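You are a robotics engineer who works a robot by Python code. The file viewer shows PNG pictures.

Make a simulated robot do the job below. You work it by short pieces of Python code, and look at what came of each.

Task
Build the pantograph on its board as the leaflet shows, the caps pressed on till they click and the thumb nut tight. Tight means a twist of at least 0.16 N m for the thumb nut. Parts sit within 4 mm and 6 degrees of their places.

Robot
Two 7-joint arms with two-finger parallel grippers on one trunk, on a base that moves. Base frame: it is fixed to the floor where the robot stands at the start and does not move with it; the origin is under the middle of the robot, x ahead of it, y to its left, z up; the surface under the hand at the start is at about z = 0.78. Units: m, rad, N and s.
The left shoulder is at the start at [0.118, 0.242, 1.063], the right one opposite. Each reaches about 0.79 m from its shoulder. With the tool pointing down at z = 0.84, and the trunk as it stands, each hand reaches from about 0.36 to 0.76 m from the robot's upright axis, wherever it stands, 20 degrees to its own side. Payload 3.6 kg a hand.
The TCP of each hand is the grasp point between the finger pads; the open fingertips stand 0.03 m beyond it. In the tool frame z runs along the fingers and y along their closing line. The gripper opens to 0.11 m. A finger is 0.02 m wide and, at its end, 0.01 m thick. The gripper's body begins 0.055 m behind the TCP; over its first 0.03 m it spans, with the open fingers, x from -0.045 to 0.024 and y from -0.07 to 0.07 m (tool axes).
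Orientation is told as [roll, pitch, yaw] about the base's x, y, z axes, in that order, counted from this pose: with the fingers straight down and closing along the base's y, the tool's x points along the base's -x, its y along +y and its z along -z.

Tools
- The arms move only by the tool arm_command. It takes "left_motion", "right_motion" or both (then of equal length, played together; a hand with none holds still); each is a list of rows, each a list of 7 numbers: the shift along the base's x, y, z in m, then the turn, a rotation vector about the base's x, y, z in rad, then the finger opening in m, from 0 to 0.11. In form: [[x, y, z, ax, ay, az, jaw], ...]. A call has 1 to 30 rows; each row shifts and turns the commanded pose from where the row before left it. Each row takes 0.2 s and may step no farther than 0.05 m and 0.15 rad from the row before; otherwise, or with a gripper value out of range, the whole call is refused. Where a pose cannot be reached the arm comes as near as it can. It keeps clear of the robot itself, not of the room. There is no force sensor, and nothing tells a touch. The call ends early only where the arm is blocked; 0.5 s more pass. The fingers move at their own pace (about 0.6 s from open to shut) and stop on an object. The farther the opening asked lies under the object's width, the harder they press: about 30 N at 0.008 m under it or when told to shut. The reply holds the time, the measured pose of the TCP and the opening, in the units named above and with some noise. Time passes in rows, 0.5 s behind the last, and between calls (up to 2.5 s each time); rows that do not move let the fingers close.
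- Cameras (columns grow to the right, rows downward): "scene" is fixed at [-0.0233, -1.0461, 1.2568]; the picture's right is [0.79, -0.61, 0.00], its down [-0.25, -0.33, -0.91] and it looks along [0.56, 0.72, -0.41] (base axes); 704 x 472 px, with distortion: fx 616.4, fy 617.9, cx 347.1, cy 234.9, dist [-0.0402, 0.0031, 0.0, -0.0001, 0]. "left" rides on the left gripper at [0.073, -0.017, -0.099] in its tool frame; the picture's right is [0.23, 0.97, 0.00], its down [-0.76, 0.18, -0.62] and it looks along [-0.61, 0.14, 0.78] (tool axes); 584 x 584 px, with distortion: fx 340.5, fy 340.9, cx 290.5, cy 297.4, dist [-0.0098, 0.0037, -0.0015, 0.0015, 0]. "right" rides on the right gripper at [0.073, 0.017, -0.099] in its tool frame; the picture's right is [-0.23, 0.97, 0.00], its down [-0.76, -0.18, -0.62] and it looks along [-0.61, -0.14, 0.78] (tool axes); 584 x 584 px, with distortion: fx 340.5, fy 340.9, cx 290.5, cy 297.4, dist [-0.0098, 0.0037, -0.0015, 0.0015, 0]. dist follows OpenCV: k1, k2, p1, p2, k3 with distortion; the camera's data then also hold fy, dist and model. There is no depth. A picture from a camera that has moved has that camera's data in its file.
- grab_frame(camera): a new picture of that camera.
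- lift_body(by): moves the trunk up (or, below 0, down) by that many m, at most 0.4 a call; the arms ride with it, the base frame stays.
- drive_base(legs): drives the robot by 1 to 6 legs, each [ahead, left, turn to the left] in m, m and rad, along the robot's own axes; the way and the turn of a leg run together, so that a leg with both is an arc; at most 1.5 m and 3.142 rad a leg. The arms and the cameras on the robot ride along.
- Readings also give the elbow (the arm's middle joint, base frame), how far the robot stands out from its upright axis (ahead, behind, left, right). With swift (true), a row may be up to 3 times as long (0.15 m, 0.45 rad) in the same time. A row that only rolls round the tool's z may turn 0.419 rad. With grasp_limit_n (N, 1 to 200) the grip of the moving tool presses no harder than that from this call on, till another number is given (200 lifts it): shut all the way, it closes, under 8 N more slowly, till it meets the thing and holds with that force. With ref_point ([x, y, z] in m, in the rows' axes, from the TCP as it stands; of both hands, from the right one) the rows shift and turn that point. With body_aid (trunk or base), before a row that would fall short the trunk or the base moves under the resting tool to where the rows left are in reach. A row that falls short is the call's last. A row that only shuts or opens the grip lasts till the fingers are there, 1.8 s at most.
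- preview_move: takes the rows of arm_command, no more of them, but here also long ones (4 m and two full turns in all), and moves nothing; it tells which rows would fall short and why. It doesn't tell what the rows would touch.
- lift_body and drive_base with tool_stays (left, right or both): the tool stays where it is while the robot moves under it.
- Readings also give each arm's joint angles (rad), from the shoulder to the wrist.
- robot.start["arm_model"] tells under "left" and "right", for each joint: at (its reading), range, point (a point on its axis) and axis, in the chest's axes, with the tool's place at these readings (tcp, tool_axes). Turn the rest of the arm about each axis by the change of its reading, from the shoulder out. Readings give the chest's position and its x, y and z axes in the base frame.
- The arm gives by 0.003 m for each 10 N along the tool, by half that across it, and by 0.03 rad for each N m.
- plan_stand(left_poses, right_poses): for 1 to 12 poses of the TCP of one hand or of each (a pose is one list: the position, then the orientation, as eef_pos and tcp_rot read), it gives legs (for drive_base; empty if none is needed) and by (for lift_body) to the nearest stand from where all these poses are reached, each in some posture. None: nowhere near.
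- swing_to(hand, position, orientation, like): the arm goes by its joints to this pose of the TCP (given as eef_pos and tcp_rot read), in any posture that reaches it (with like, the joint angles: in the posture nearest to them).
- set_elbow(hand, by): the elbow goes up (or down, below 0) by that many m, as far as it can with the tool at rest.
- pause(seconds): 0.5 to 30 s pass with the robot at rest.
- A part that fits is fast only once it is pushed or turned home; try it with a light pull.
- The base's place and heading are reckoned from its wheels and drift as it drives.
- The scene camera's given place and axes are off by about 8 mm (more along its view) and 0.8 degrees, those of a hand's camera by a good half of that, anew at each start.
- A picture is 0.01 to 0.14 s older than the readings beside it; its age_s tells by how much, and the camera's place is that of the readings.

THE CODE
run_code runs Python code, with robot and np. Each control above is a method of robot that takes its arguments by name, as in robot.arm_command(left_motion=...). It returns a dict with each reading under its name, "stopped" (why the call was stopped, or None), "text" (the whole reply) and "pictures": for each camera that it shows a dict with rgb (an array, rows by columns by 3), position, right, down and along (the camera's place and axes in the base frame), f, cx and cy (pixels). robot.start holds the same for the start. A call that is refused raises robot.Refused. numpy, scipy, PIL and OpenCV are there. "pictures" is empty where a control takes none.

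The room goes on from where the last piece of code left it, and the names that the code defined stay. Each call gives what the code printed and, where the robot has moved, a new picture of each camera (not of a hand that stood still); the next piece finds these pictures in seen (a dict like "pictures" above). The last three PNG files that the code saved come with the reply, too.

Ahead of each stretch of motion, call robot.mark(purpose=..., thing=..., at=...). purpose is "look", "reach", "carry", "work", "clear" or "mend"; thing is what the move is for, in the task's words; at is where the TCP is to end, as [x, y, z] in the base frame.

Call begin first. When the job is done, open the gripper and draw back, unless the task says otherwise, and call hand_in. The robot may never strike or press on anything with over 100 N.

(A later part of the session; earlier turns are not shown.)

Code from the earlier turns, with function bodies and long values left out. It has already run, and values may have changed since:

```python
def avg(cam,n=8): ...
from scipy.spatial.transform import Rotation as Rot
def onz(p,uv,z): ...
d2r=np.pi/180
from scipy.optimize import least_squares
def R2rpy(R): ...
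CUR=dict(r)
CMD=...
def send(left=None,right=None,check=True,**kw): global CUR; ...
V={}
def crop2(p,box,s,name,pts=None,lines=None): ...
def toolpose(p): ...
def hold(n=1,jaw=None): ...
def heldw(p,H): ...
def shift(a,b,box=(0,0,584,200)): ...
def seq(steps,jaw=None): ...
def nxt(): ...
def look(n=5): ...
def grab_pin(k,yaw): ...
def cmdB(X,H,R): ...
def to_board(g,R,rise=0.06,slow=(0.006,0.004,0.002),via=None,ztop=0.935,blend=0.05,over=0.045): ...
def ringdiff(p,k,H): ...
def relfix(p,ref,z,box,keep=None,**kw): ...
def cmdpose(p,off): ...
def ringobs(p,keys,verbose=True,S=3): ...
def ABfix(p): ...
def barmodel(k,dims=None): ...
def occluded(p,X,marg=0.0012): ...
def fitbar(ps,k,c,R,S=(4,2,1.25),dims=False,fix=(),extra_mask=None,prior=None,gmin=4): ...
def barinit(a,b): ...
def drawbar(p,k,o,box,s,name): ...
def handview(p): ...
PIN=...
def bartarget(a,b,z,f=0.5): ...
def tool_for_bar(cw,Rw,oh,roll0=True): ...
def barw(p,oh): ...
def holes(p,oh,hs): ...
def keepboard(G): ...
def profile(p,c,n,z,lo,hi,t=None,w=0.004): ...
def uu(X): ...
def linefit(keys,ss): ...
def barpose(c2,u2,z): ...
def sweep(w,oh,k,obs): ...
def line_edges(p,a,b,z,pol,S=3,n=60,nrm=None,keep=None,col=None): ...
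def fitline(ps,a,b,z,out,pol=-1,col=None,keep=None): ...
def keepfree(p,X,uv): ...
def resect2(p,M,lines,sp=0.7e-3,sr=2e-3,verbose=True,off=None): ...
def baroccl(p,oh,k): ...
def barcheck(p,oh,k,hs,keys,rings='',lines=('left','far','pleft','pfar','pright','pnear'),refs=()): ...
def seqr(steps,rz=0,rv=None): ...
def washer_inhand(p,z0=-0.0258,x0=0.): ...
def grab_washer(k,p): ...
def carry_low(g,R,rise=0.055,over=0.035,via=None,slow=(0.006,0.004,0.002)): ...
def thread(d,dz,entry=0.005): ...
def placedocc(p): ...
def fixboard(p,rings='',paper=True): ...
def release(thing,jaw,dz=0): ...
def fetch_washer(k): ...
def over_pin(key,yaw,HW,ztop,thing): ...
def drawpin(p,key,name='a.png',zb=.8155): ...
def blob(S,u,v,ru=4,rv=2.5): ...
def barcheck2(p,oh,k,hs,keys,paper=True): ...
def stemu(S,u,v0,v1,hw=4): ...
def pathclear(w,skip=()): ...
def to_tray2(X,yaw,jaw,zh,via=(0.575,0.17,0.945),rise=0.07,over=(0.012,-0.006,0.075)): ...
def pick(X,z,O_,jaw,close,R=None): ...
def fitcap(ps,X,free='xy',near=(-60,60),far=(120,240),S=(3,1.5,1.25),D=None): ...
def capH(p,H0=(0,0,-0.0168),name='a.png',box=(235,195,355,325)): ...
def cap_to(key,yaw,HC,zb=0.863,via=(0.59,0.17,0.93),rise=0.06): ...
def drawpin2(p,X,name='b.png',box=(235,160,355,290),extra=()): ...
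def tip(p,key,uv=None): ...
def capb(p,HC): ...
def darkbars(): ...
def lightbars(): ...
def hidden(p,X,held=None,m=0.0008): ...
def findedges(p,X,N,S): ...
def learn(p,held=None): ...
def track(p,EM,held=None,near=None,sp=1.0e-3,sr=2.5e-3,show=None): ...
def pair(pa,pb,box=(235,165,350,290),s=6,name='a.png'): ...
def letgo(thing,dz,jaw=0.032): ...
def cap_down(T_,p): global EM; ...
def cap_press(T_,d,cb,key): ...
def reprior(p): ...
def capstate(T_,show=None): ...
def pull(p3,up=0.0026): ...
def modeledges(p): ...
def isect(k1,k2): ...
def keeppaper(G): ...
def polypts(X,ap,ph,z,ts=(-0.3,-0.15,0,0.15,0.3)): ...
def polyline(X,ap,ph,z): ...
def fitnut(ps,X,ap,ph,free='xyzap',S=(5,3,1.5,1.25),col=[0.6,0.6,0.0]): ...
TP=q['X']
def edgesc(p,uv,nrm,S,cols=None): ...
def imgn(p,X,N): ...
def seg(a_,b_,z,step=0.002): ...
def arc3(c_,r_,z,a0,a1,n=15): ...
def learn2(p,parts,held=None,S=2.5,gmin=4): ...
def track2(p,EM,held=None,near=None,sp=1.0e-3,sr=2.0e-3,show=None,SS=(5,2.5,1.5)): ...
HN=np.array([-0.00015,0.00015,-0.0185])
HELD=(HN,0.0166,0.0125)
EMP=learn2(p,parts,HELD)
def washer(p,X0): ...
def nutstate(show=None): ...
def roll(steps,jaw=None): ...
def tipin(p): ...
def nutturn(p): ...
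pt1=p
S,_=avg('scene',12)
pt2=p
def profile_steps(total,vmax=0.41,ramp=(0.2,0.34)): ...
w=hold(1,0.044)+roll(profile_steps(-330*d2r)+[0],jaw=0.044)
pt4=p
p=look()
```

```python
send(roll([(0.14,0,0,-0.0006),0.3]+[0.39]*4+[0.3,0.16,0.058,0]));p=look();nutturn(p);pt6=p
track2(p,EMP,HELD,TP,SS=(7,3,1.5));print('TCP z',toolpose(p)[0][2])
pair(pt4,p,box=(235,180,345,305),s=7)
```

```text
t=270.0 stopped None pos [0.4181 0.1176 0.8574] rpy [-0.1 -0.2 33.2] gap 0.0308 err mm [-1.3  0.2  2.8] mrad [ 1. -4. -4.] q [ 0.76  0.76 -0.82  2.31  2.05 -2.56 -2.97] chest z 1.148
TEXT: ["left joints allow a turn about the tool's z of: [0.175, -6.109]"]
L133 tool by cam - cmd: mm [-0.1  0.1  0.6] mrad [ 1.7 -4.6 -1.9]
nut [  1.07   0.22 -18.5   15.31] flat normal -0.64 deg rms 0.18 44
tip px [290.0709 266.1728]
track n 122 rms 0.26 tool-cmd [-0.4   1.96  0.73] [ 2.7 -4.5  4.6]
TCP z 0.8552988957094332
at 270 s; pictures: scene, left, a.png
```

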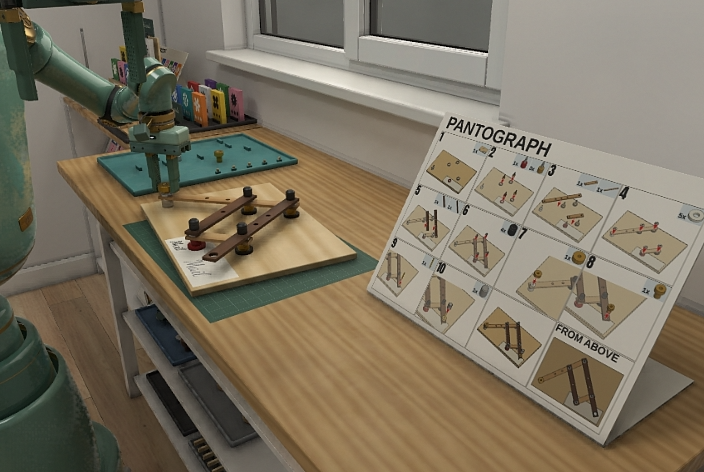

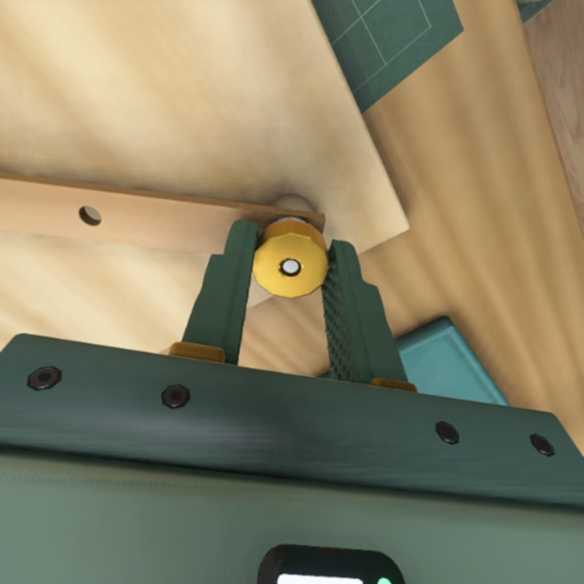

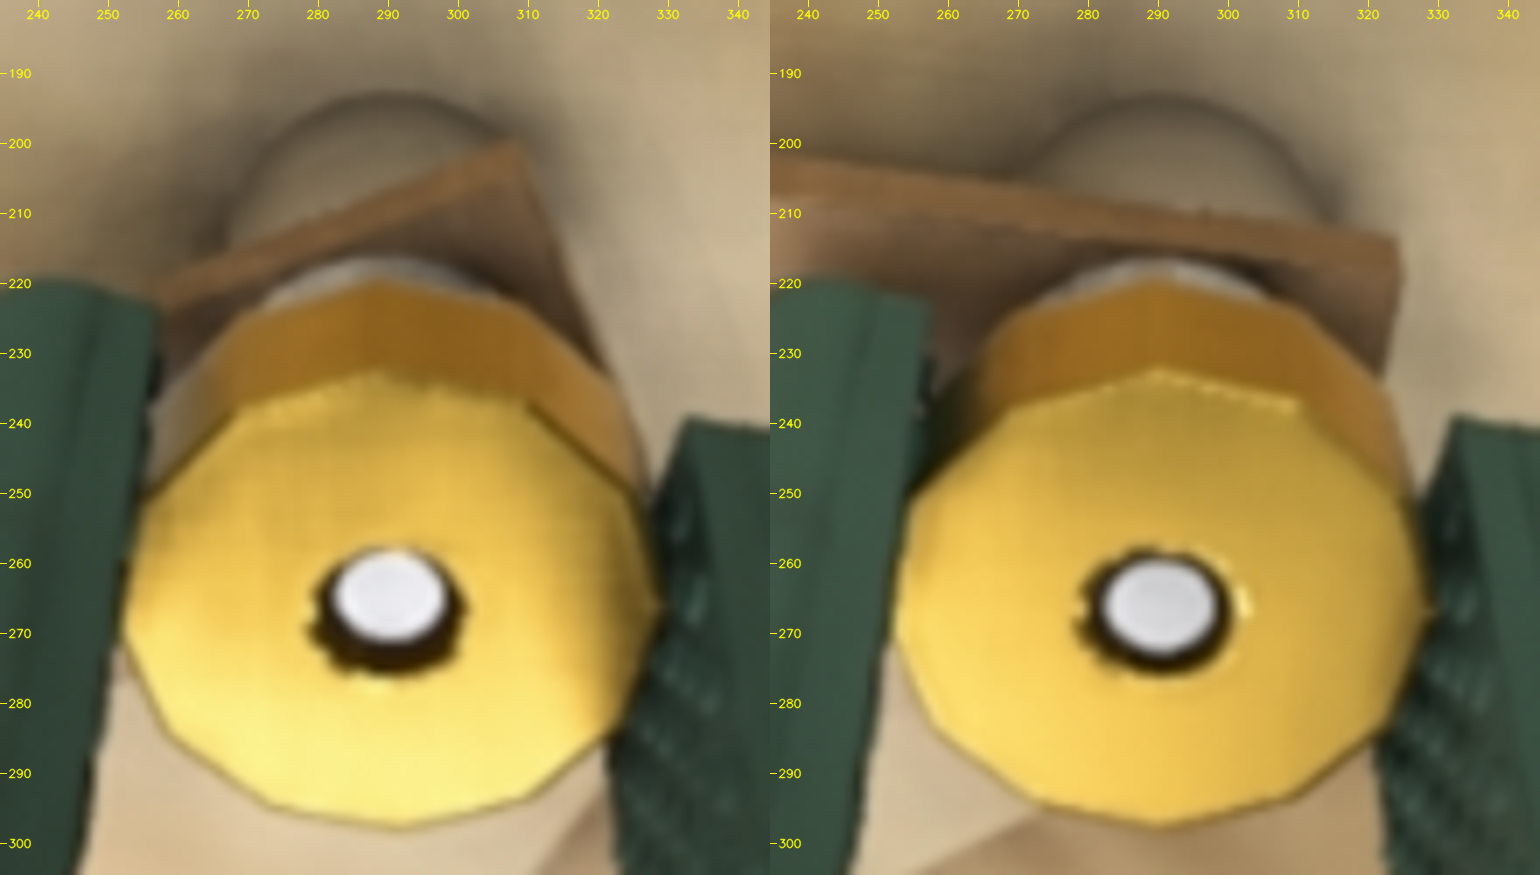

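```python
def regrip():
    robot.mark(purpose='reach',thing='thumb nut',at=[*PIN['P'],0.854])
    send(hold(1,0.044)+roll(profile_steps(-330*d2r)+[0],jaw=0.044));p=look();X,ph_=nutturn(p)
    assert abs(ph_)<4*d2r and abs(X[1])<0.001
    robot.mark(purpose='work',thing='thumb nut',at=[*PIN['P'],0.853])
    send(hold(3,0.018));p=look();nutturn(p);assert CUR['left_finger_gap']<0.0325;return p
pt4=regrip()
send(roll([(0.14,0,0,-0.0005),0.3]+[0.39]*6+[0.3,0.16,0]));p=look();nutturn(p);pt5=p
pair(pt4,p,box=(235,180,345,305),s=7)
```

```text
t=274.7 stopped None pos [0.4189 0.1177 0.8559] rpy [ 0.3 -0.1  3.2] gap 0.0442 err mm [-0.5  0.3  1.3] mrad [ 5. -1. -4.] q [ 1.26  0.93 -1.4   2.31  1.83 -1.95  2.57] chest z 1.1482
TEXT: ["left joints allow a turn about the tool's z of: [5.934, -0.349]"]
L134 tool by cam - cmd: mm [-1.3  1.3  1.3] mrad [ 5.  -1.7 -3.7]
nut [  1.38   0.33 -18.5   15.23] flat normal -0.27 deg rms 0.13 59
tip px [290.2244 266.3066]
t=276.2 stopped None pos [0.419  0.1176 0.8555] rpy [ 0.3 -0.1  3.2] gap 0.0305 err mm [-0.4  0.2  0.9] mrad [ 5. -1. -4.] q [ 1.26  0.93 -1.4   2.31  1.83 -1.95  2.57] chest z 1.1482
TEXT: ["left joints allow a turn about the tool's z of: [5.934, -0.349]"]
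L135 tool by cam - cmd: mm [-1.2  1.2  0.8] mrad [ 5.3 -1.2 -3.4]
nut [  2.01   0.46 -18.5   15.29] flat normal 0.26 deg rms 0.20 47
tip px [290.2193 267.5463]
t=278.6 stopped None pos [0.4183 0.1182 0.855 ] rpy [ -0.2   0.2 177.6] gap 0.0292 err mm [-1.1  0.8  0.9] mrad [ 3. -4. -3.] q [ 1.02  0.89 -1.13  2.31  1.89 -2.18 -0.61] chest z 1.1476
TEXT: ["left joints allow a turn about the tool's z of: [2.618, -3.665]"]
L136 tool by cam - cmd: mm [-0.3  1.8  0.1] mrad [ 3.4 -5.1 -4.8]
nut [ -1.77  -0.04 -18.5   18.28] flat normal -30.71 deg rms 0.00 1
tip px [289.4964 271.1362]
at 279 s; pictures: scene, left, a.png
```

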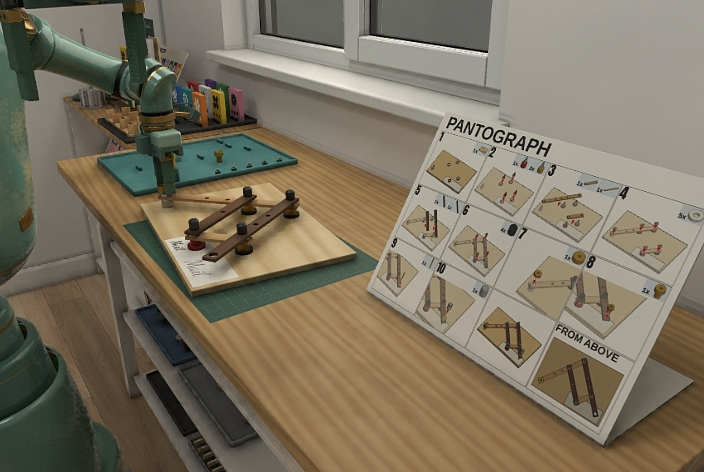

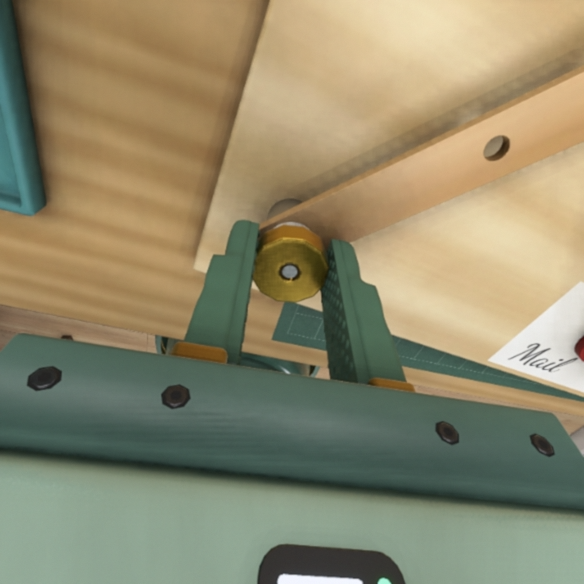

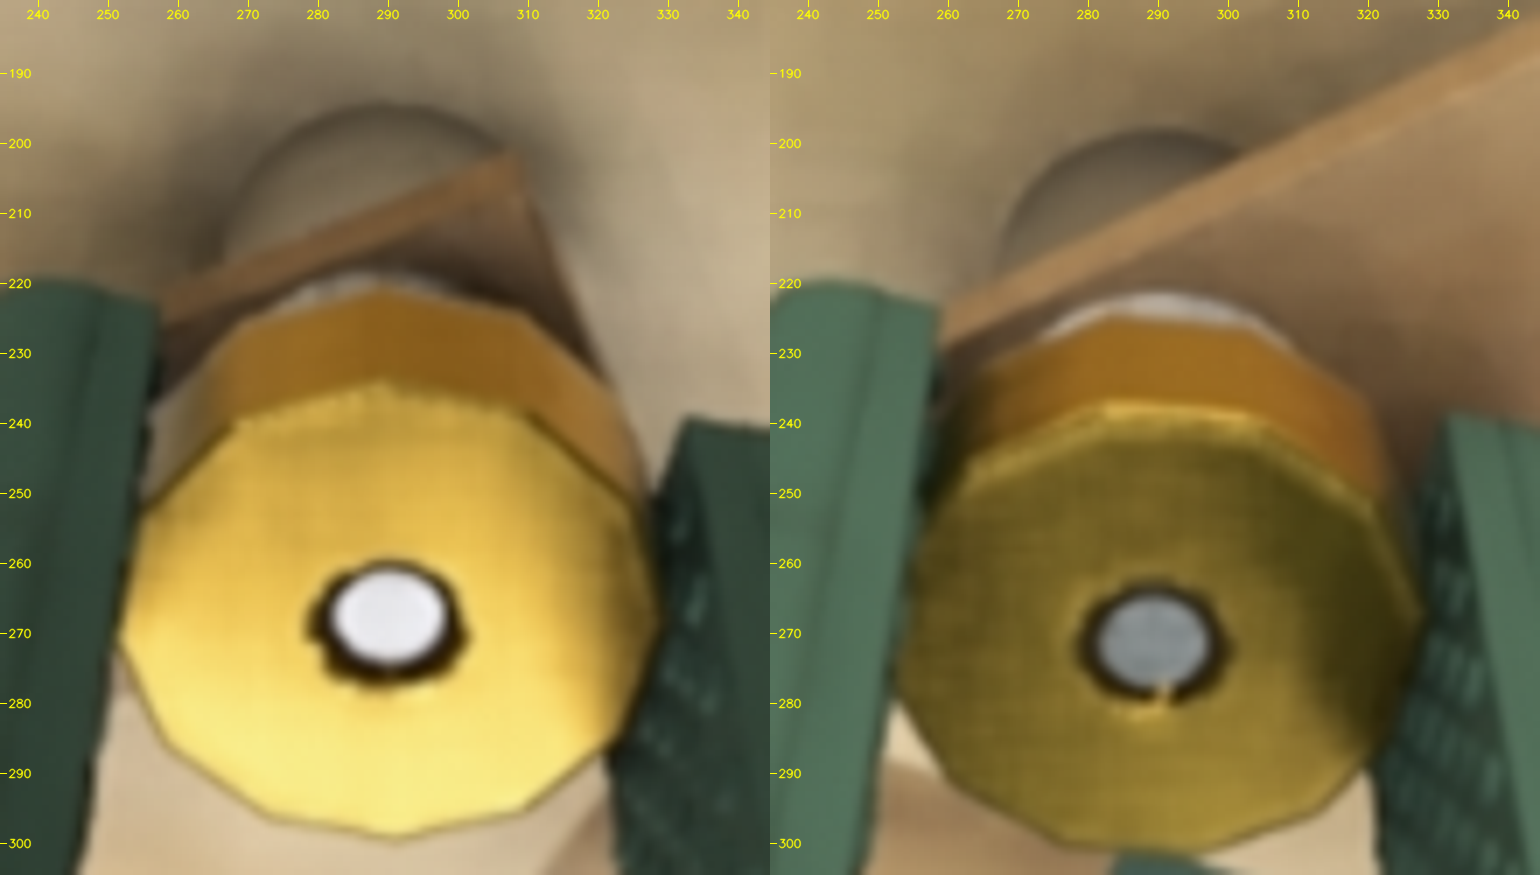

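```python
def nutang(p,H0=(0.002,0.0003,-0.0185),verbose=True):
    h=handview(p);best=None
    # search the angle on the lower (bottom) silhouette and top outline by edge strength
    im=p['f32'];out=[]
    t0=tipin(p);c_=onz(h,t0,H0[2])
    for ph_ in np.arange(-15,15,0.5)*d2r:
        P_,N=polypts(c_,0.0153,ph_,H0[2],ts=(-0.42,-0.3,-0.15,0,0.15,0.3,0.42));i=np.where(~occluded(h,P_))[0];uv,n=imgn(h,P_[i],N[i]);e,g,ok,_=edgesc(h,uv,n,2.5)
        r_=np.sum((e-uv)*n,1)[ok];A=np.c_[n[ok],np.ones(ok.sum())];o=least_squares(lambda x:A@x-r_,np.zeros(3),loss='cauchy',f_scale=0.2);out.append((np.mean(np.minimum(np.abs(o.fun),0.5)),ph_/d2r))
    out.sort();return out[0][1],out[0][0]
for v in('L131','L132','L133','L134','L135','L136'): print(v,nutang(V[v]),np.round(R2rpy(V[v]['cmd'][1])[2]/d2r,2))
print(CUR['text'])
S,_=avg('scene',12);crop2(S,(145,160,195,212),18,'s1.png')
```

```text
L131 (np.float64(1.0), np.float64(0.15988867344468008)) 3.36
L132 (np.float64(2.0), np.float64(0.2418379441874684)) 177.72
L133 (np.float64(0.0), np.float64(0.18659096837457914)) 33.45
L134 (np.float64(0.0), np.float64(0.15563611022339313)) 3.45
L135 (np.float64(-1.0), np.float64(0.20106941429622652)) 3.45
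L136 (np.float64(8.0), np.float64(0.24215125723835498)) 177.81
time: 278.6
left_eef_pos: [0.4183, 0.1182, 0.855]
left_tcp_rot: [-0.003, 0.004, 3.1]
left_finger_gap: 0.0292
left_joint angles: [1.016, 0.887, -1.126, 2.314, 1.892, -2.178, -0.606]
left_elbow: [0.4633, 0.4022, 1.0105]
right_eef_pos: [0.1598, -0.3691, 1.1629]
right_tcp_rot: [-0.001, 0.0, -1.396]
right_finger_gap: 0.1097
right_joint angles: [2.758, 1.189, -2.042, 1.974, -1.957, 2.381, -2.398]
right_elbow: [-0.1097, -0.4103, 1.2555]
left joints allow a turn about the tool's z of: [2.618, -3.665]
trunk travel left (down, up): [-0.261, 0.502]
robot x, y, heading: [0.0071, 0.1293, -0.529]
stands out: [0.446, 0.307, 0.538, 0.594]
chest position: [0.0637, 0.0936, 1.1476]
chest axes: [[0.8467, -0.4988, -0.1852], [0.5076, 0.8616, -0.0001], [0.1596, -0.0939, 0.9827]]
at 279 s; pictures: s1.png
```

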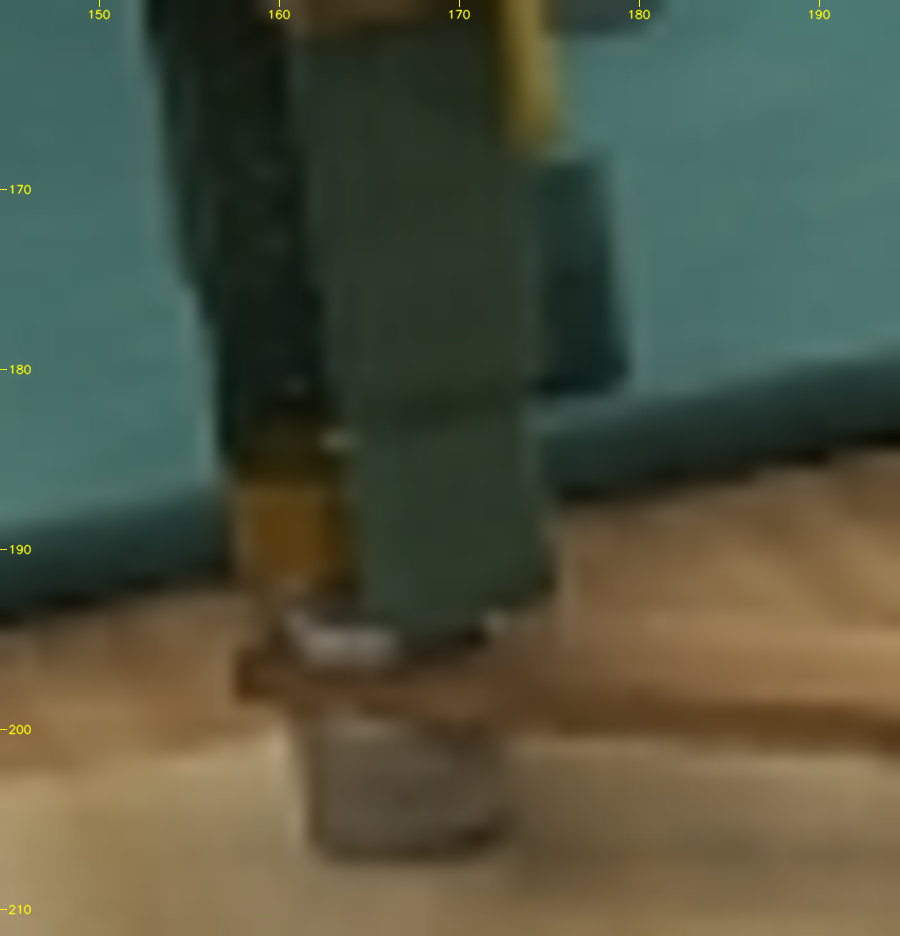

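```python
S,_=avg('scene',16);SNUT=S
for nm in('S1','S2','S3'):
    s_=globals()[nm];s_=s_[0] if isinstance(s_,tuple) else s_
    if 'f32' in s_: print(nm,'front corner',shift(s_,S,(178,278,215,302)),'right corner',shift(s_,S,(335,245,372,268)),'left',shift(s_,S,(135,198,158,222)),'tray',shift(s_,S,(262,148,305,170)))
for v in('L132','L136'):
    q=V[v];reprior(q);fixboard(q)
```

```text
S1 front corner [-0.0026 -0.0955] right corner [-0.1517 -0.0511] left [-0.556  -0.1913] tray [ 0.7669 -0.4162]
S2 front corner [-0.0702  0.0472] right corner [-0.1436 -0.0472] left [-0.5681 -0.2371] tray [ 0.7672 -0.3969]
S3 front corner [-0.0757  0.0383] right corner [-0.1297 -0.0573] left [-0.3506 -0.1064] tray [-0.1731 -0.2812]
pts 12 med 0.19 [('left', 42, -0.01, 0.15), ('near', 46, 0.57, 0.16), ('pleft', 118, -0.0, 0.06), ('pnear', 53, -0.23, 0.09)] | tool-cmd [-1.22  0.89  1.3 ] [8.3 5.6 9.9] sd [0.35 0.3  0.28 1.54 1.49 0.83]
pts 3 med 0.26 [('left', 42, 0.02, 0.15), ('near', 47, 0.55, 0.2), ('pleft', 120, 0.06, 0.05), ('pnear', 54, -0.35, 0.11)] | tool-cmd [0.1  0.95 0.5 ] [ 5.6  0.2 13.7] sd [0.41 0.3  0.3  1.5  1.8  0.88]
at 279 s; pictures: none, as the robot has not moved
```

```python
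robot.mark(purpose='work',thing='thumb nut',at=[*PIN['P'],0.854])
send(hold(1,0.040)+roll([-8*d2r,0],jaw=0.040));p=look();print(nutang(p));pt7=p;print(tipin(p))
pair(pt5,p,box=(235,180,345,305),s=7)
```

```text
t=279.6 stopped None pos [0.4173 0.1169 0.8561] rpy [   0.3   -0.2 -174.6] gap 0.0406 err mm [-2.1 -0.5  2. ] mrad [-5.  2. -8.] q [ 1.03  0.89 -1.14  2.32  1.89 -2.15 -0.48] chest z 1.1476
TEXT: ["left joints allow a turn about the tool's z of: [2.793, -3.491]"]
L137 tool by cam - cmd: mm [ 0.1 -0.3  1.1] mrad [-3.5  1.6 -6.5]
(np.float64(-0.5), np.float64(0.22379633795329523))
[289.7613 267.4556]
at 280 s; pictures: scene, left, a.png
```

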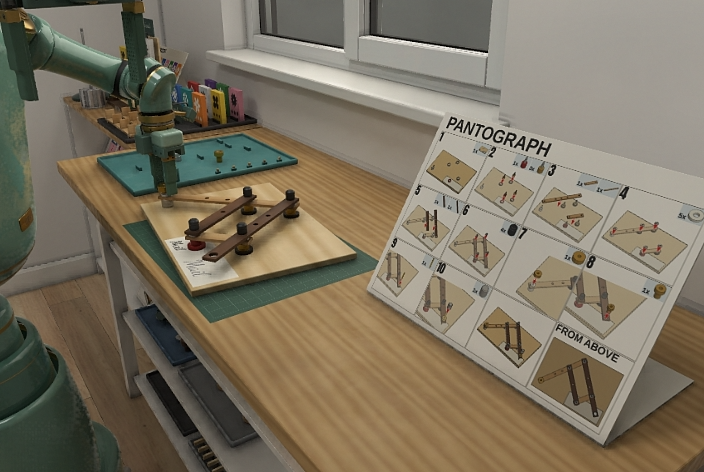

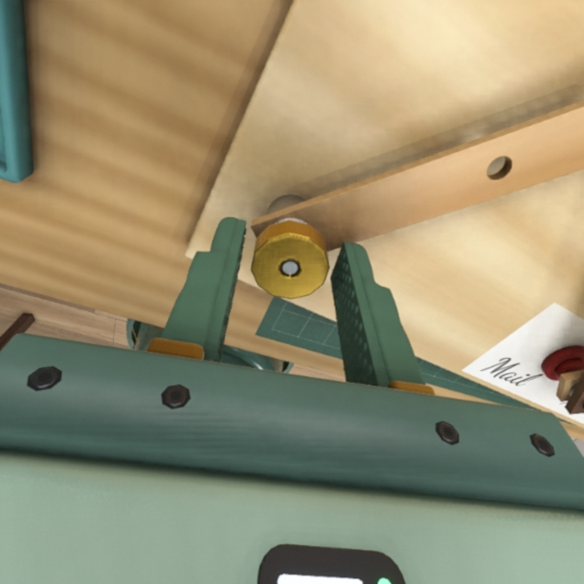

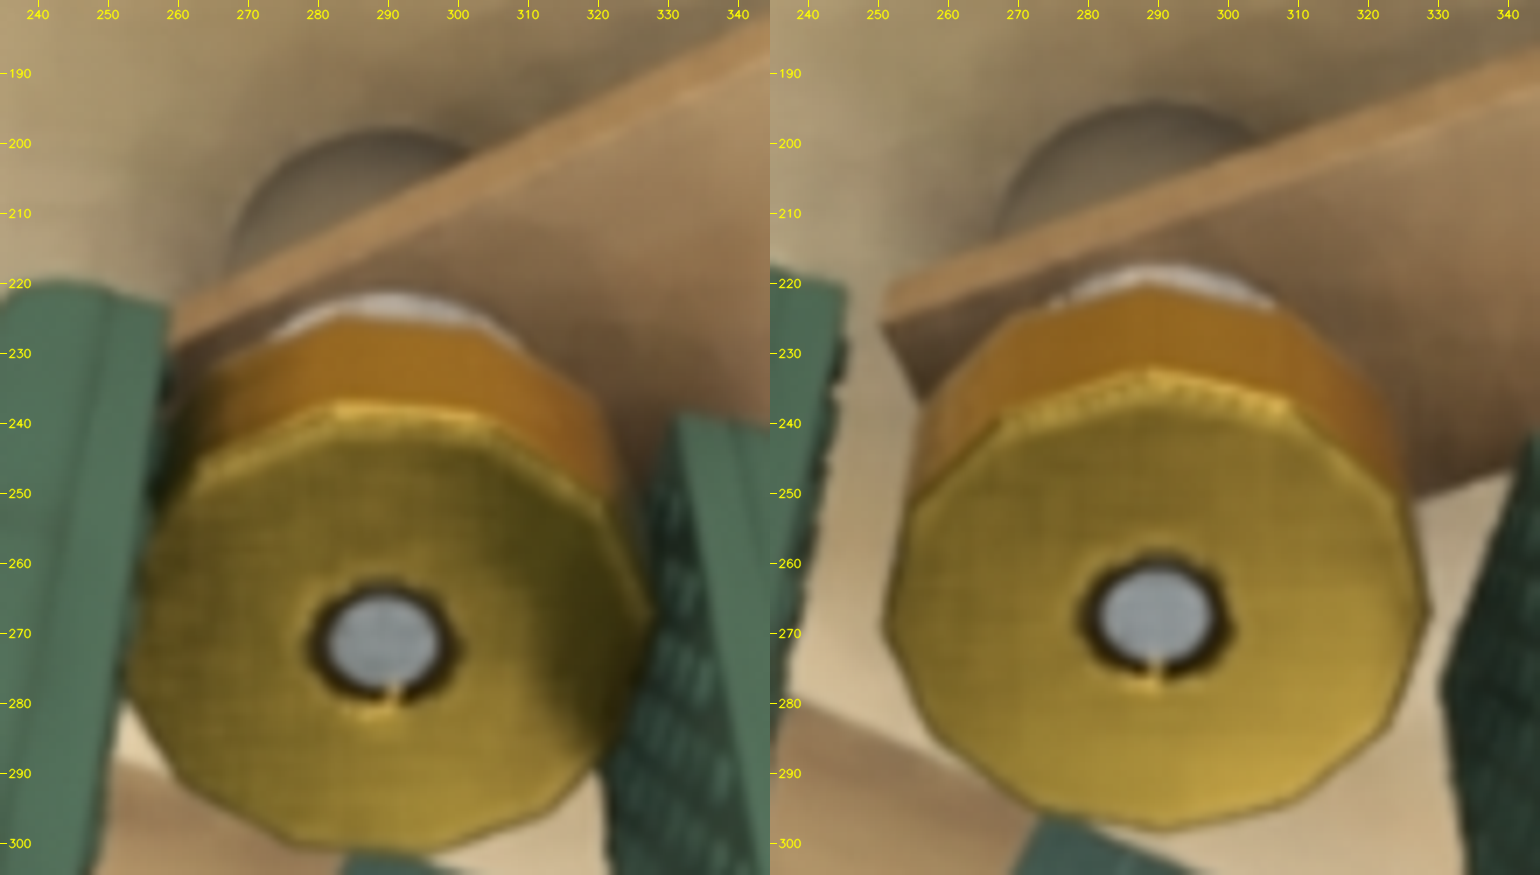

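```python
def torq(p):
    reprior(p);fixboard(p);t,Rt=toolpose(p);lag=Rot.from_matrix(Rt@p['cmd'][1].T).as_rotvec()[2]*1e3;an,q=nutang(p);yw=R2rpy(Rt)[2]/d2r
    print('>> lag %.1f mrad, nut rel %.1f, hand yaw %.1f, nut world %.1f'%(lag,an,yw%360,(yw+an)%360),'tip',tipin(p));return lag,an
torq(pt7)
send(hold(3,0.018),grasp_limit_n=20);p=look();torq(p);pt8=p
send(roll([3*d2r,3*d2r,0]));p=look();torq(p)
pair(pt8,p,box=(235,180,345,305),s=7)
```

```text
pts 12 med 0.08 [('left', 44, -0.01, 0.17), ('near', 31, 0.51, 0.38), ('pleft', 120, -0.0, 0.06), ('pfar', 12, -0.12, 0.08), ('pnear', 33, -0.22, 0.09)] | tool-cmd [-1.73  0.9   0.71] [-3.5  2.1 -9.6] sd [0.26 0.21 0.23 0.97 1.18 0.67]
>> lag -9.6 mrad, nut rel -0.5, hand yaw 185.3, nut world 184.8 tip [289.7613 267.4556]
t=281.0 stopped None pos [0.4168 0.1171 0.8556] rpy [  -0.1    0.1 -174.6] gap 0.0302 err mm [-2.6 -0.3  1.5] mrad [ 2. -1. -8.] q [ 1.03  0.89 -1.14  2.32  1.89 -2.16 -0.48] chest z 1.1488
TEXT: ["left joints allow a turn about the tool's z of: [2.793, -3.491]"]
L138 tool by cam - cmd: mm [-1.8 -0.3  0.2] mrad [ 2.3 -1.1 -8.7]
pts 12 med 0.11 [('left', 49, 0.02, 0.18), ('near', 21, 0.45, 0.16), ('pleft', 120, 0.03, 0.05), ('pfar', 11, -0.07, 0.05), ('pnear', 30, -0.29, 0.1)] | tool-cmd [-2.27  0.76  1.04] [ 5.8  0.7 -8.7] sd [0.26 0.3  0.36 1.77 1.24 0.73]
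>> lag -8.7 mrad, nut rel 0.0, hand yaw 185.3, nut world 185.3 tip [290.3859 266.6819]
t=282.1 stopped None pos [0.4174 0.1172 0.8557] rpy [ -0.1   0.  179.5] gap 0.029 err mm [-2.  -0.2  1.6] mrad [ 1. -0. -5.] q [ 1.03  0.89 -1.14  2.31  1.89 -2.17 -0.57] chest z 1.1488
TEXT: ["left joints allow a turn about the tool's z of: [2.618, -3.665]"]
L139 tool by cam - cmd: mm [-0.3  1.8  2. ] mrad [ 2.9 -0.8 -5.7]
pts 12 med 0.17 [('left', 42, -0.02, 0.15), ('near', 48, 0.57, 0.18), ('pleft', 120, 0.01, 0.06), ('pnear', 57, -0.28, 0.12)] | tool-cmd [-1.33  0.98  0.7 ] [ 5.2  2.4 -6.5] sd [0.33 0.29 0.28 1.5  1.42 0.78]
>> lag -6.5 mrad, nut rel 5.5, hand yaw 179.4, nut world 184.9 tip [289.9509 268.0563]
at 282 s; pictures: scene, left, a.png
```

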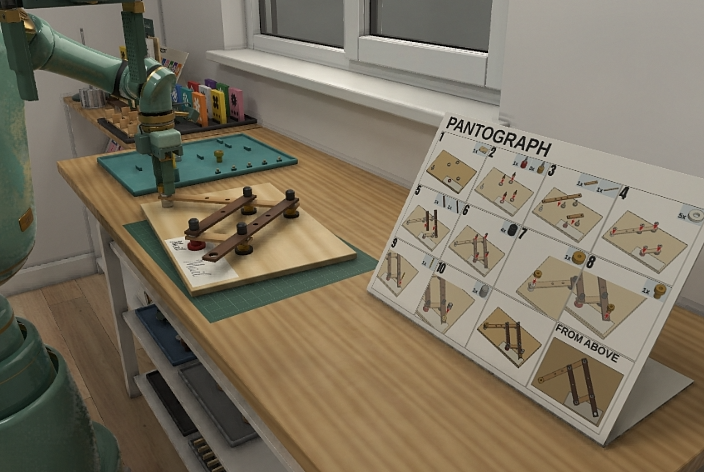

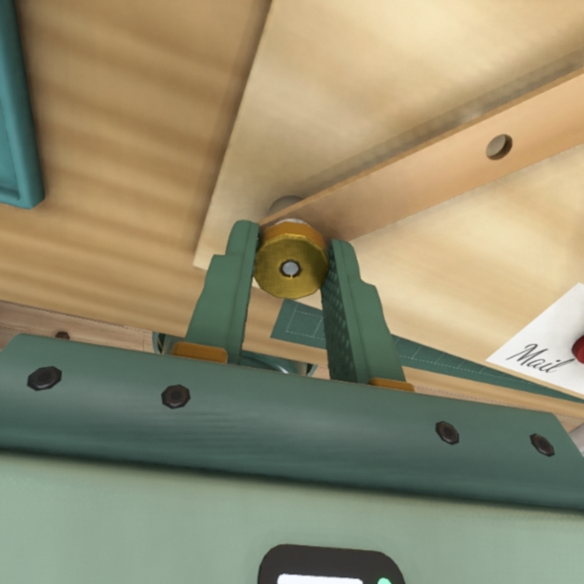

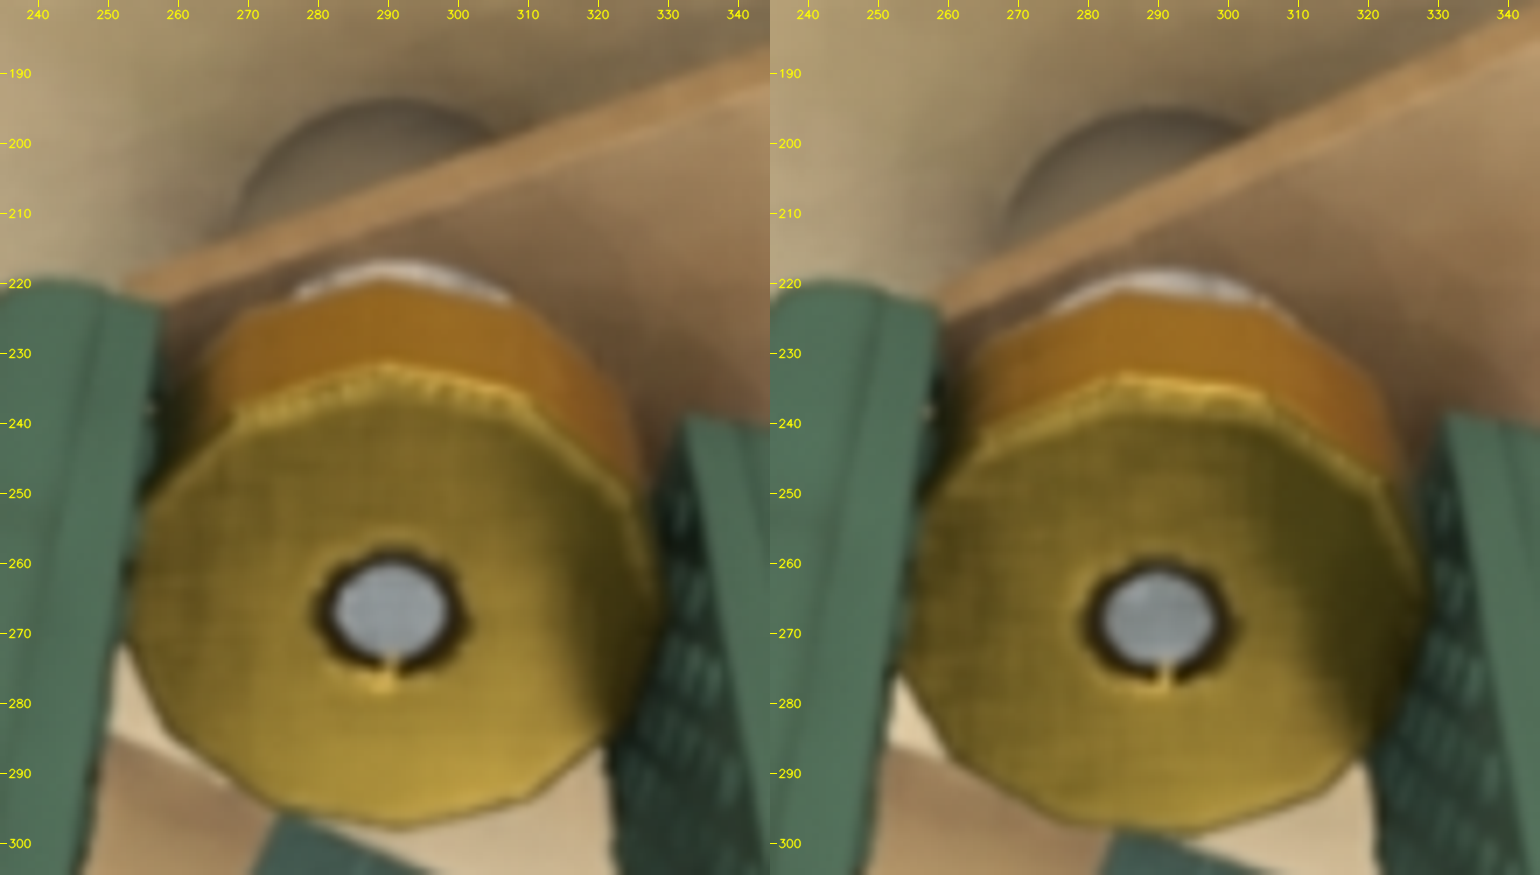

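```python
send(hold(1,0.038)+roll([-5.3*d2r,0],jaw=0.038)+hold(0)+[(CMD['left'][0],Rot.from_rotvec([0,0,5.3*d2r]).as_matrix()@CMD['left'][1],0.012)]*3,grasp_limit_n=35);p=look();l0,a0=torq(p);pt8=p
send(roll([1.5*d2r,0,0]));p=look();l1,a1=torq(p)
pair(pt8,p,box=(235,180,345,305),s=7)
```

```text
t=284.1 stopped None pos [0.4171 0.1171 0.8559] rpy [  -0.2   -0.2 -175.2] gap 0.0303 err mm [-2.3 -0.3  1.8] mrad [ 3.  3. -5.] q [ 1.04  0.89 -1.15  2.31  1.89 -2.15 -0.48] chest z 1.1487
TEXT: ["left joints allow a turn about the tool's z of: [2.793, -3.491]"]
L140 tool by cam - cmd: mm [-0.6  1.2  0.3] mrad [ 2.6  2.  -5.4]
pts 12 med 0.11 [('left', 49, 0.02, 0.18), ('near', 23, 0.52, 0.14), ('pleft', 120, 0.01, 0.06), ('pfar', 9, -0.05, 0.11), ('pnear', 33, -0.32, 0.09)] | tool-cmd [-1.9   0.84  1.06] [ 6.5  3.8 -5.7] sd [0.27 0.33 0.37 1.92 1.26 0.73]
>> lag -5.7 mrad, nut rel 1.5, hand yaw 184.8, nut world 186.3 tip [290.3757 267.1411]
t=284.8 stopped None pos [0.4173 0.1171 0.8558] rpy [  -0.2   -0.1 -176.8] gap 0.0291 err mm [-2.1 -0.3  1.7] mrad [ 3.  1. -7.] q [ 1.04  0.89 -1.15  2.31  1.89 -2.16 -0.51] chest z 1.1488
TEXT: ["left joints allow a turn about the tool's z of: [2.793, -3.491]"]
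L141 tool by cam - cmd: mm [-0.8  1.1  0.8] mrad [ 3.6  2.5 -5.1]
pts 12 med 0.12 [('left', 49, 0.01, 0.19), ('near', 31, 0.53, 0.2), ('pleft', 120, 0.01, 0.05), ('pfar', 5, -0.03, 0.05), ('pnear', 45, -0.28, 0.13)] | tool-cmd [-1.68  0.9   0.97] [ 6.7  4.3 -5.9] sd [0.25 0.29 0.31 1.6  1.2  0.7 ]
>> lag -5.9 mrad, nut rel 8.0, hand yaw 183.3, nut world 191.3 tip [290.0919 267.6523]
at 285 s; pictures: scene, left, a.png
```

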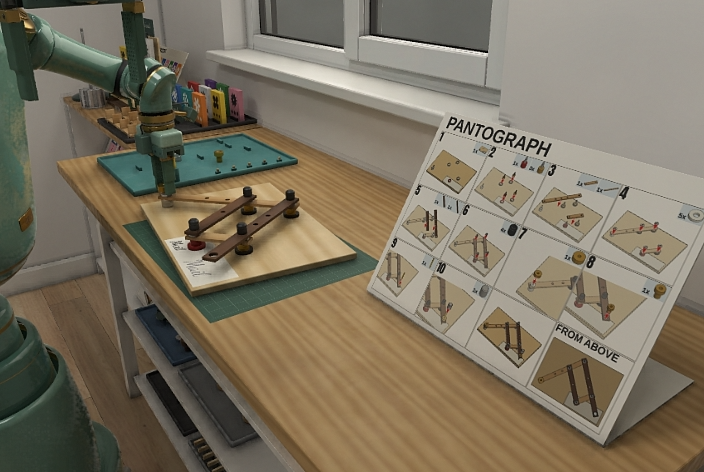

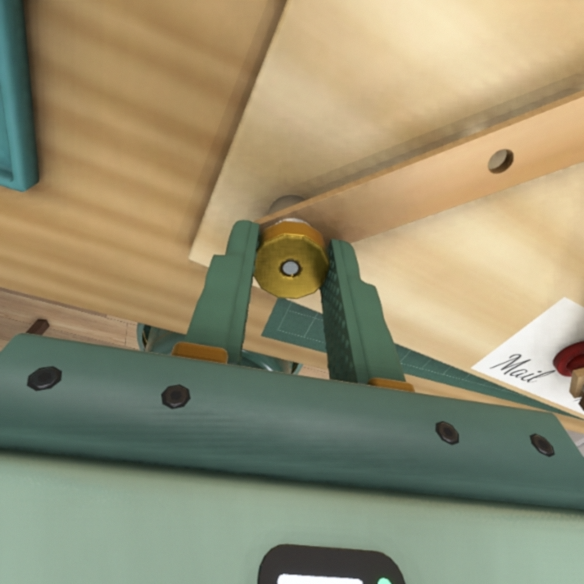

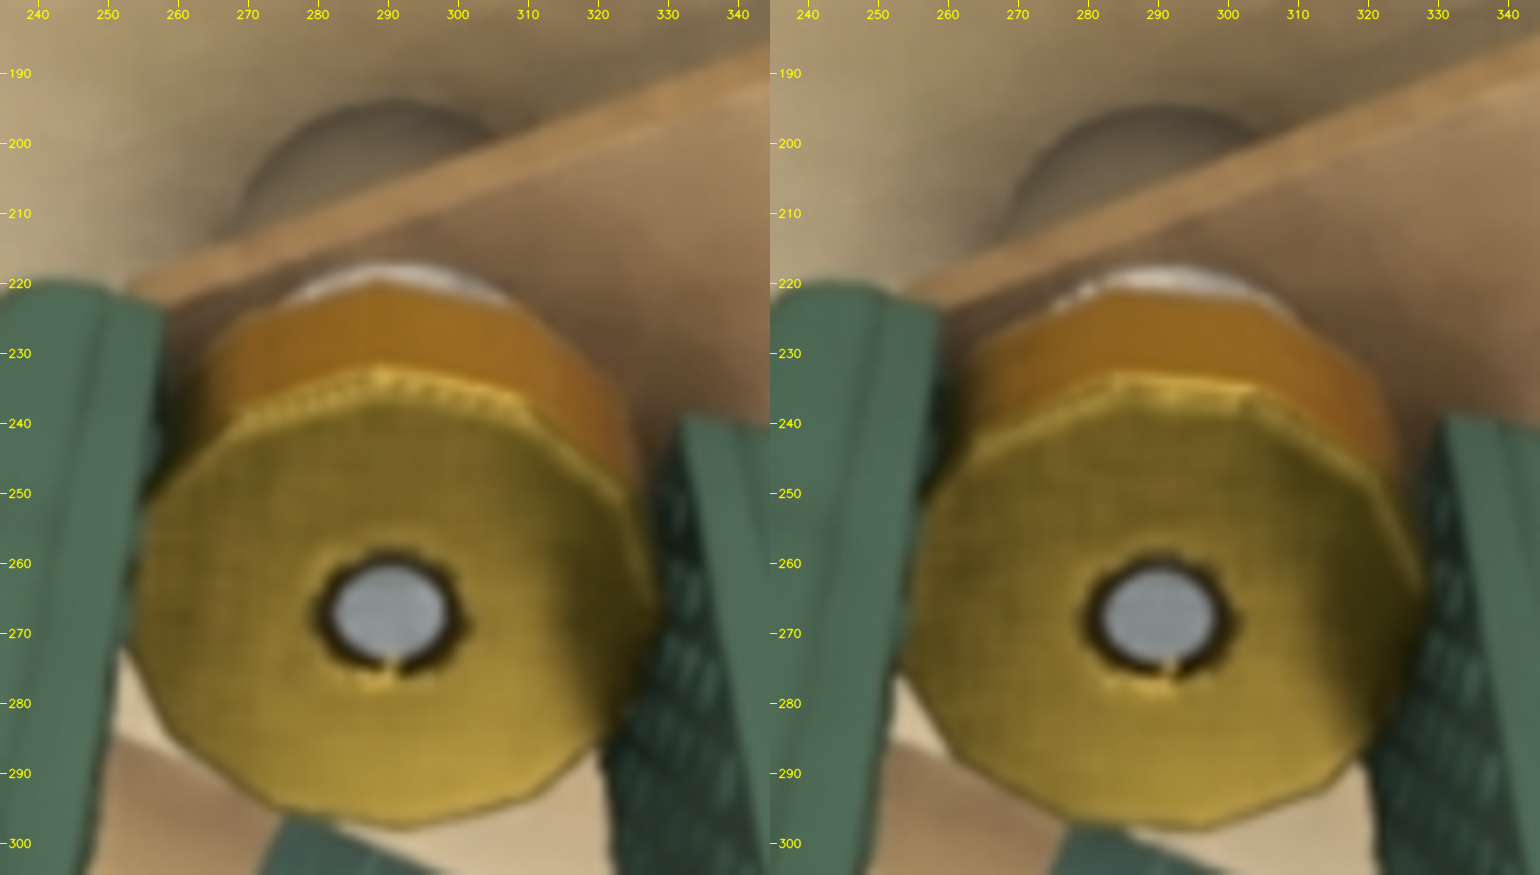

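```python
pt9=p
yw=R2rpy(CMD['left'][1])[2]/d2r%360;tot=(yw-33.5)*d2r;print(yw,tot)
rest=tot-0.14-0.3-0.3-0.16;n_=int(np.ceil(rest/0.4))
send(roll([(0.14,0,0,-0.0005),0.3]+[rest/n_]*n_+[0.3,0.16,0,0],jaw=0.018),grasp_limit_n=12);p=look();print(nutang(p),tipin(p))
track2(p,EMP,HELD,TP,SS=(7,3,1.5));print('TCP z',toolpose(p)[0][2])
pair(pt9,p,box=(235,180,345,305),s=7)
```

```text
183.61310988713726 2.6199680179385987
t=287.1 stopped None pos [0.4179 0.1179 0.8549] rpy [-0.1 -0.2 32.9] gap 0.0289 err mm [-1.5  0.5  1.3] mrad [ -0.  -4. -10.] q [ 0.76  0.78 -0.83  2.32  2.02 -2.52 -2.99] chest z 1.1483
TEXT: ["left joints allow a turn about the tool's z of: [0.175, -6.109]"]
L142 tool by cam - cmd: mm [0.5 1.4 1.5] mrad [-0.6 -4.8 -8.8]
(np.float64(8.0), np.float64(0.18860746719686192)) [289.8629 268.3528]
track n 124 rms 0.23 tool-cmd [-0.48  1.89  0.19] [ 1.2 -4.2 -8.9]
TCP z 0.8537547975535961
at 287 s; pictures: scene, left, a.png
```

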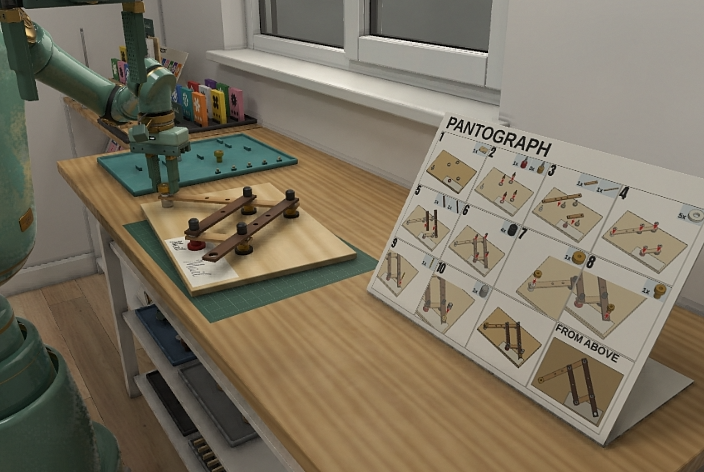

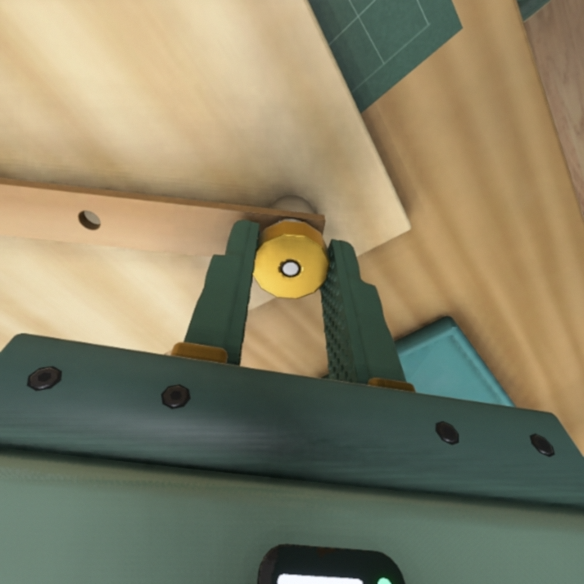

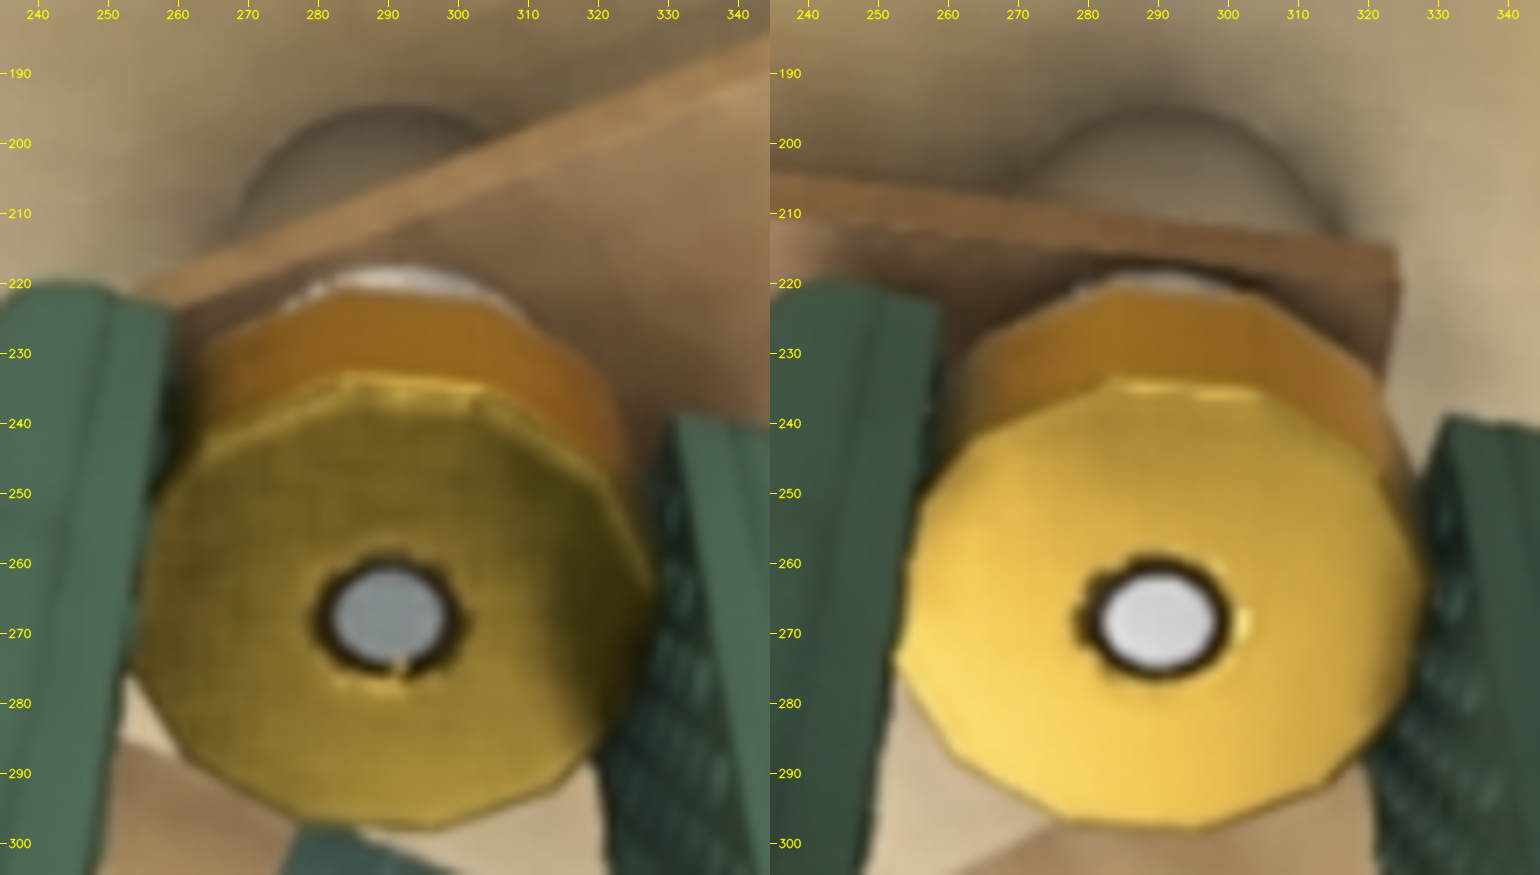

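```python
def regrip():
    robot.mark(purpose='reach',thing='thumb nut',at=[*PIN['P'],0.853])
    send(hold(1,0.042)+roll(profile_steps(-330*d2r)+[0],jaw=0.042));p=look();print(nutang(p),tipin(p))
    assert np.abs(tipin(p)-[290,269]).max()<4
    robot.mark(purpose='work',thing='thumb nut',at=[*PIN['P'],0.852])
    send(hold(3,0.018));p=look();print(nutang(p),tipin(p));assert CUR['left_finger_gap']<0.0325;return p
pt4=regrip()
send(roll([(0.14,0,0,-0.0005),0.3]+[0.38]*6+[0.3,0.14,0,0]));p=look();torq(p);pt5=p
pair(pt4,p,box=(235,180,345,305),s=7)
```

```text
t=291.4 stopped None pos [0.4189 0.1175 0.8565] rpy [-0.3  0.   3.3] gap 0.0425 err mm [-0.5  0.1  2.9] mrad [-5. -0. -3.] q [ 1.26  0.94 -1.4   2.31  1.82 -1.93  2.56] chest z 1.1491
TEXT: ["left joints allow a turn about the tool's z of: [5.934, -0.349]"]
L143 tool by cam - cmd: mm [-0.1  0.5 -0.2] mrad [-3.9  0.5 -4.5]
(np.float64(8.0), np.float64(0.15306765828423313)) [290.0297 267.8328]
t=292.7 stopped None pos [0.4171 0.118  0.8555] rpy [-0.3  0.1  3.3] gap 0.0313 err mm [-2.3  0.6  1.9] mrad [-5.  2. -3.] q [ 1.26  0.94 -1.4   2.31  1.83 -1.93  2.57] chest z 1.1491
TEXT: ["left joints allow a turn about the tool's z of: [5.934, -0.349]"]
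L144 tool by cam - cmd: mm [-1.1  0.8  2.3] mrad [-2.8  2.7 -3.9]
(np.float64(8.5), np.float64(0.19990964134960992)) [290.0865 268.4628]
t=295.2 stopped None pos [0.4178 0.1181 0.8538] rpy [  -0.1    0.1 -178. ] gap 0.0313 err mm [-1.6  0.7  0.7] mrad [ 2. -2. -7.] q [ 1.03  0.89 -1.14  2.31  1.89 -2.16 -0.53] chest z 1.1488
TEXT: ["left joints allow a turn about the tool's z of: [2.793, -3.665]"]
L145 tool by cam - cmd: mm [-1.1  1.5  0.8] mrad [ 1.9 -1.3 -6.3]
pts 12 med 0.15 [('left', 42, -0.01, 0.14), ('near', 34, 0.5, 0.17), ('pleft', 120, 0.01, 0.07), ('pnear', 52, -0.25, 0.1)] | tool-cmd [-1.3   0.97  0.99] [ 5.   1.3 -5.7] sd [0.32 0.3  0.3  1.61 1.38 0.78]
>> lag -5.7 mrad, nut rel 9.0, hand yaw 182.1, nut world 191.1 tip [290.1413 269.228 ]
at 295 s; pictures: scene, left, a.png
```

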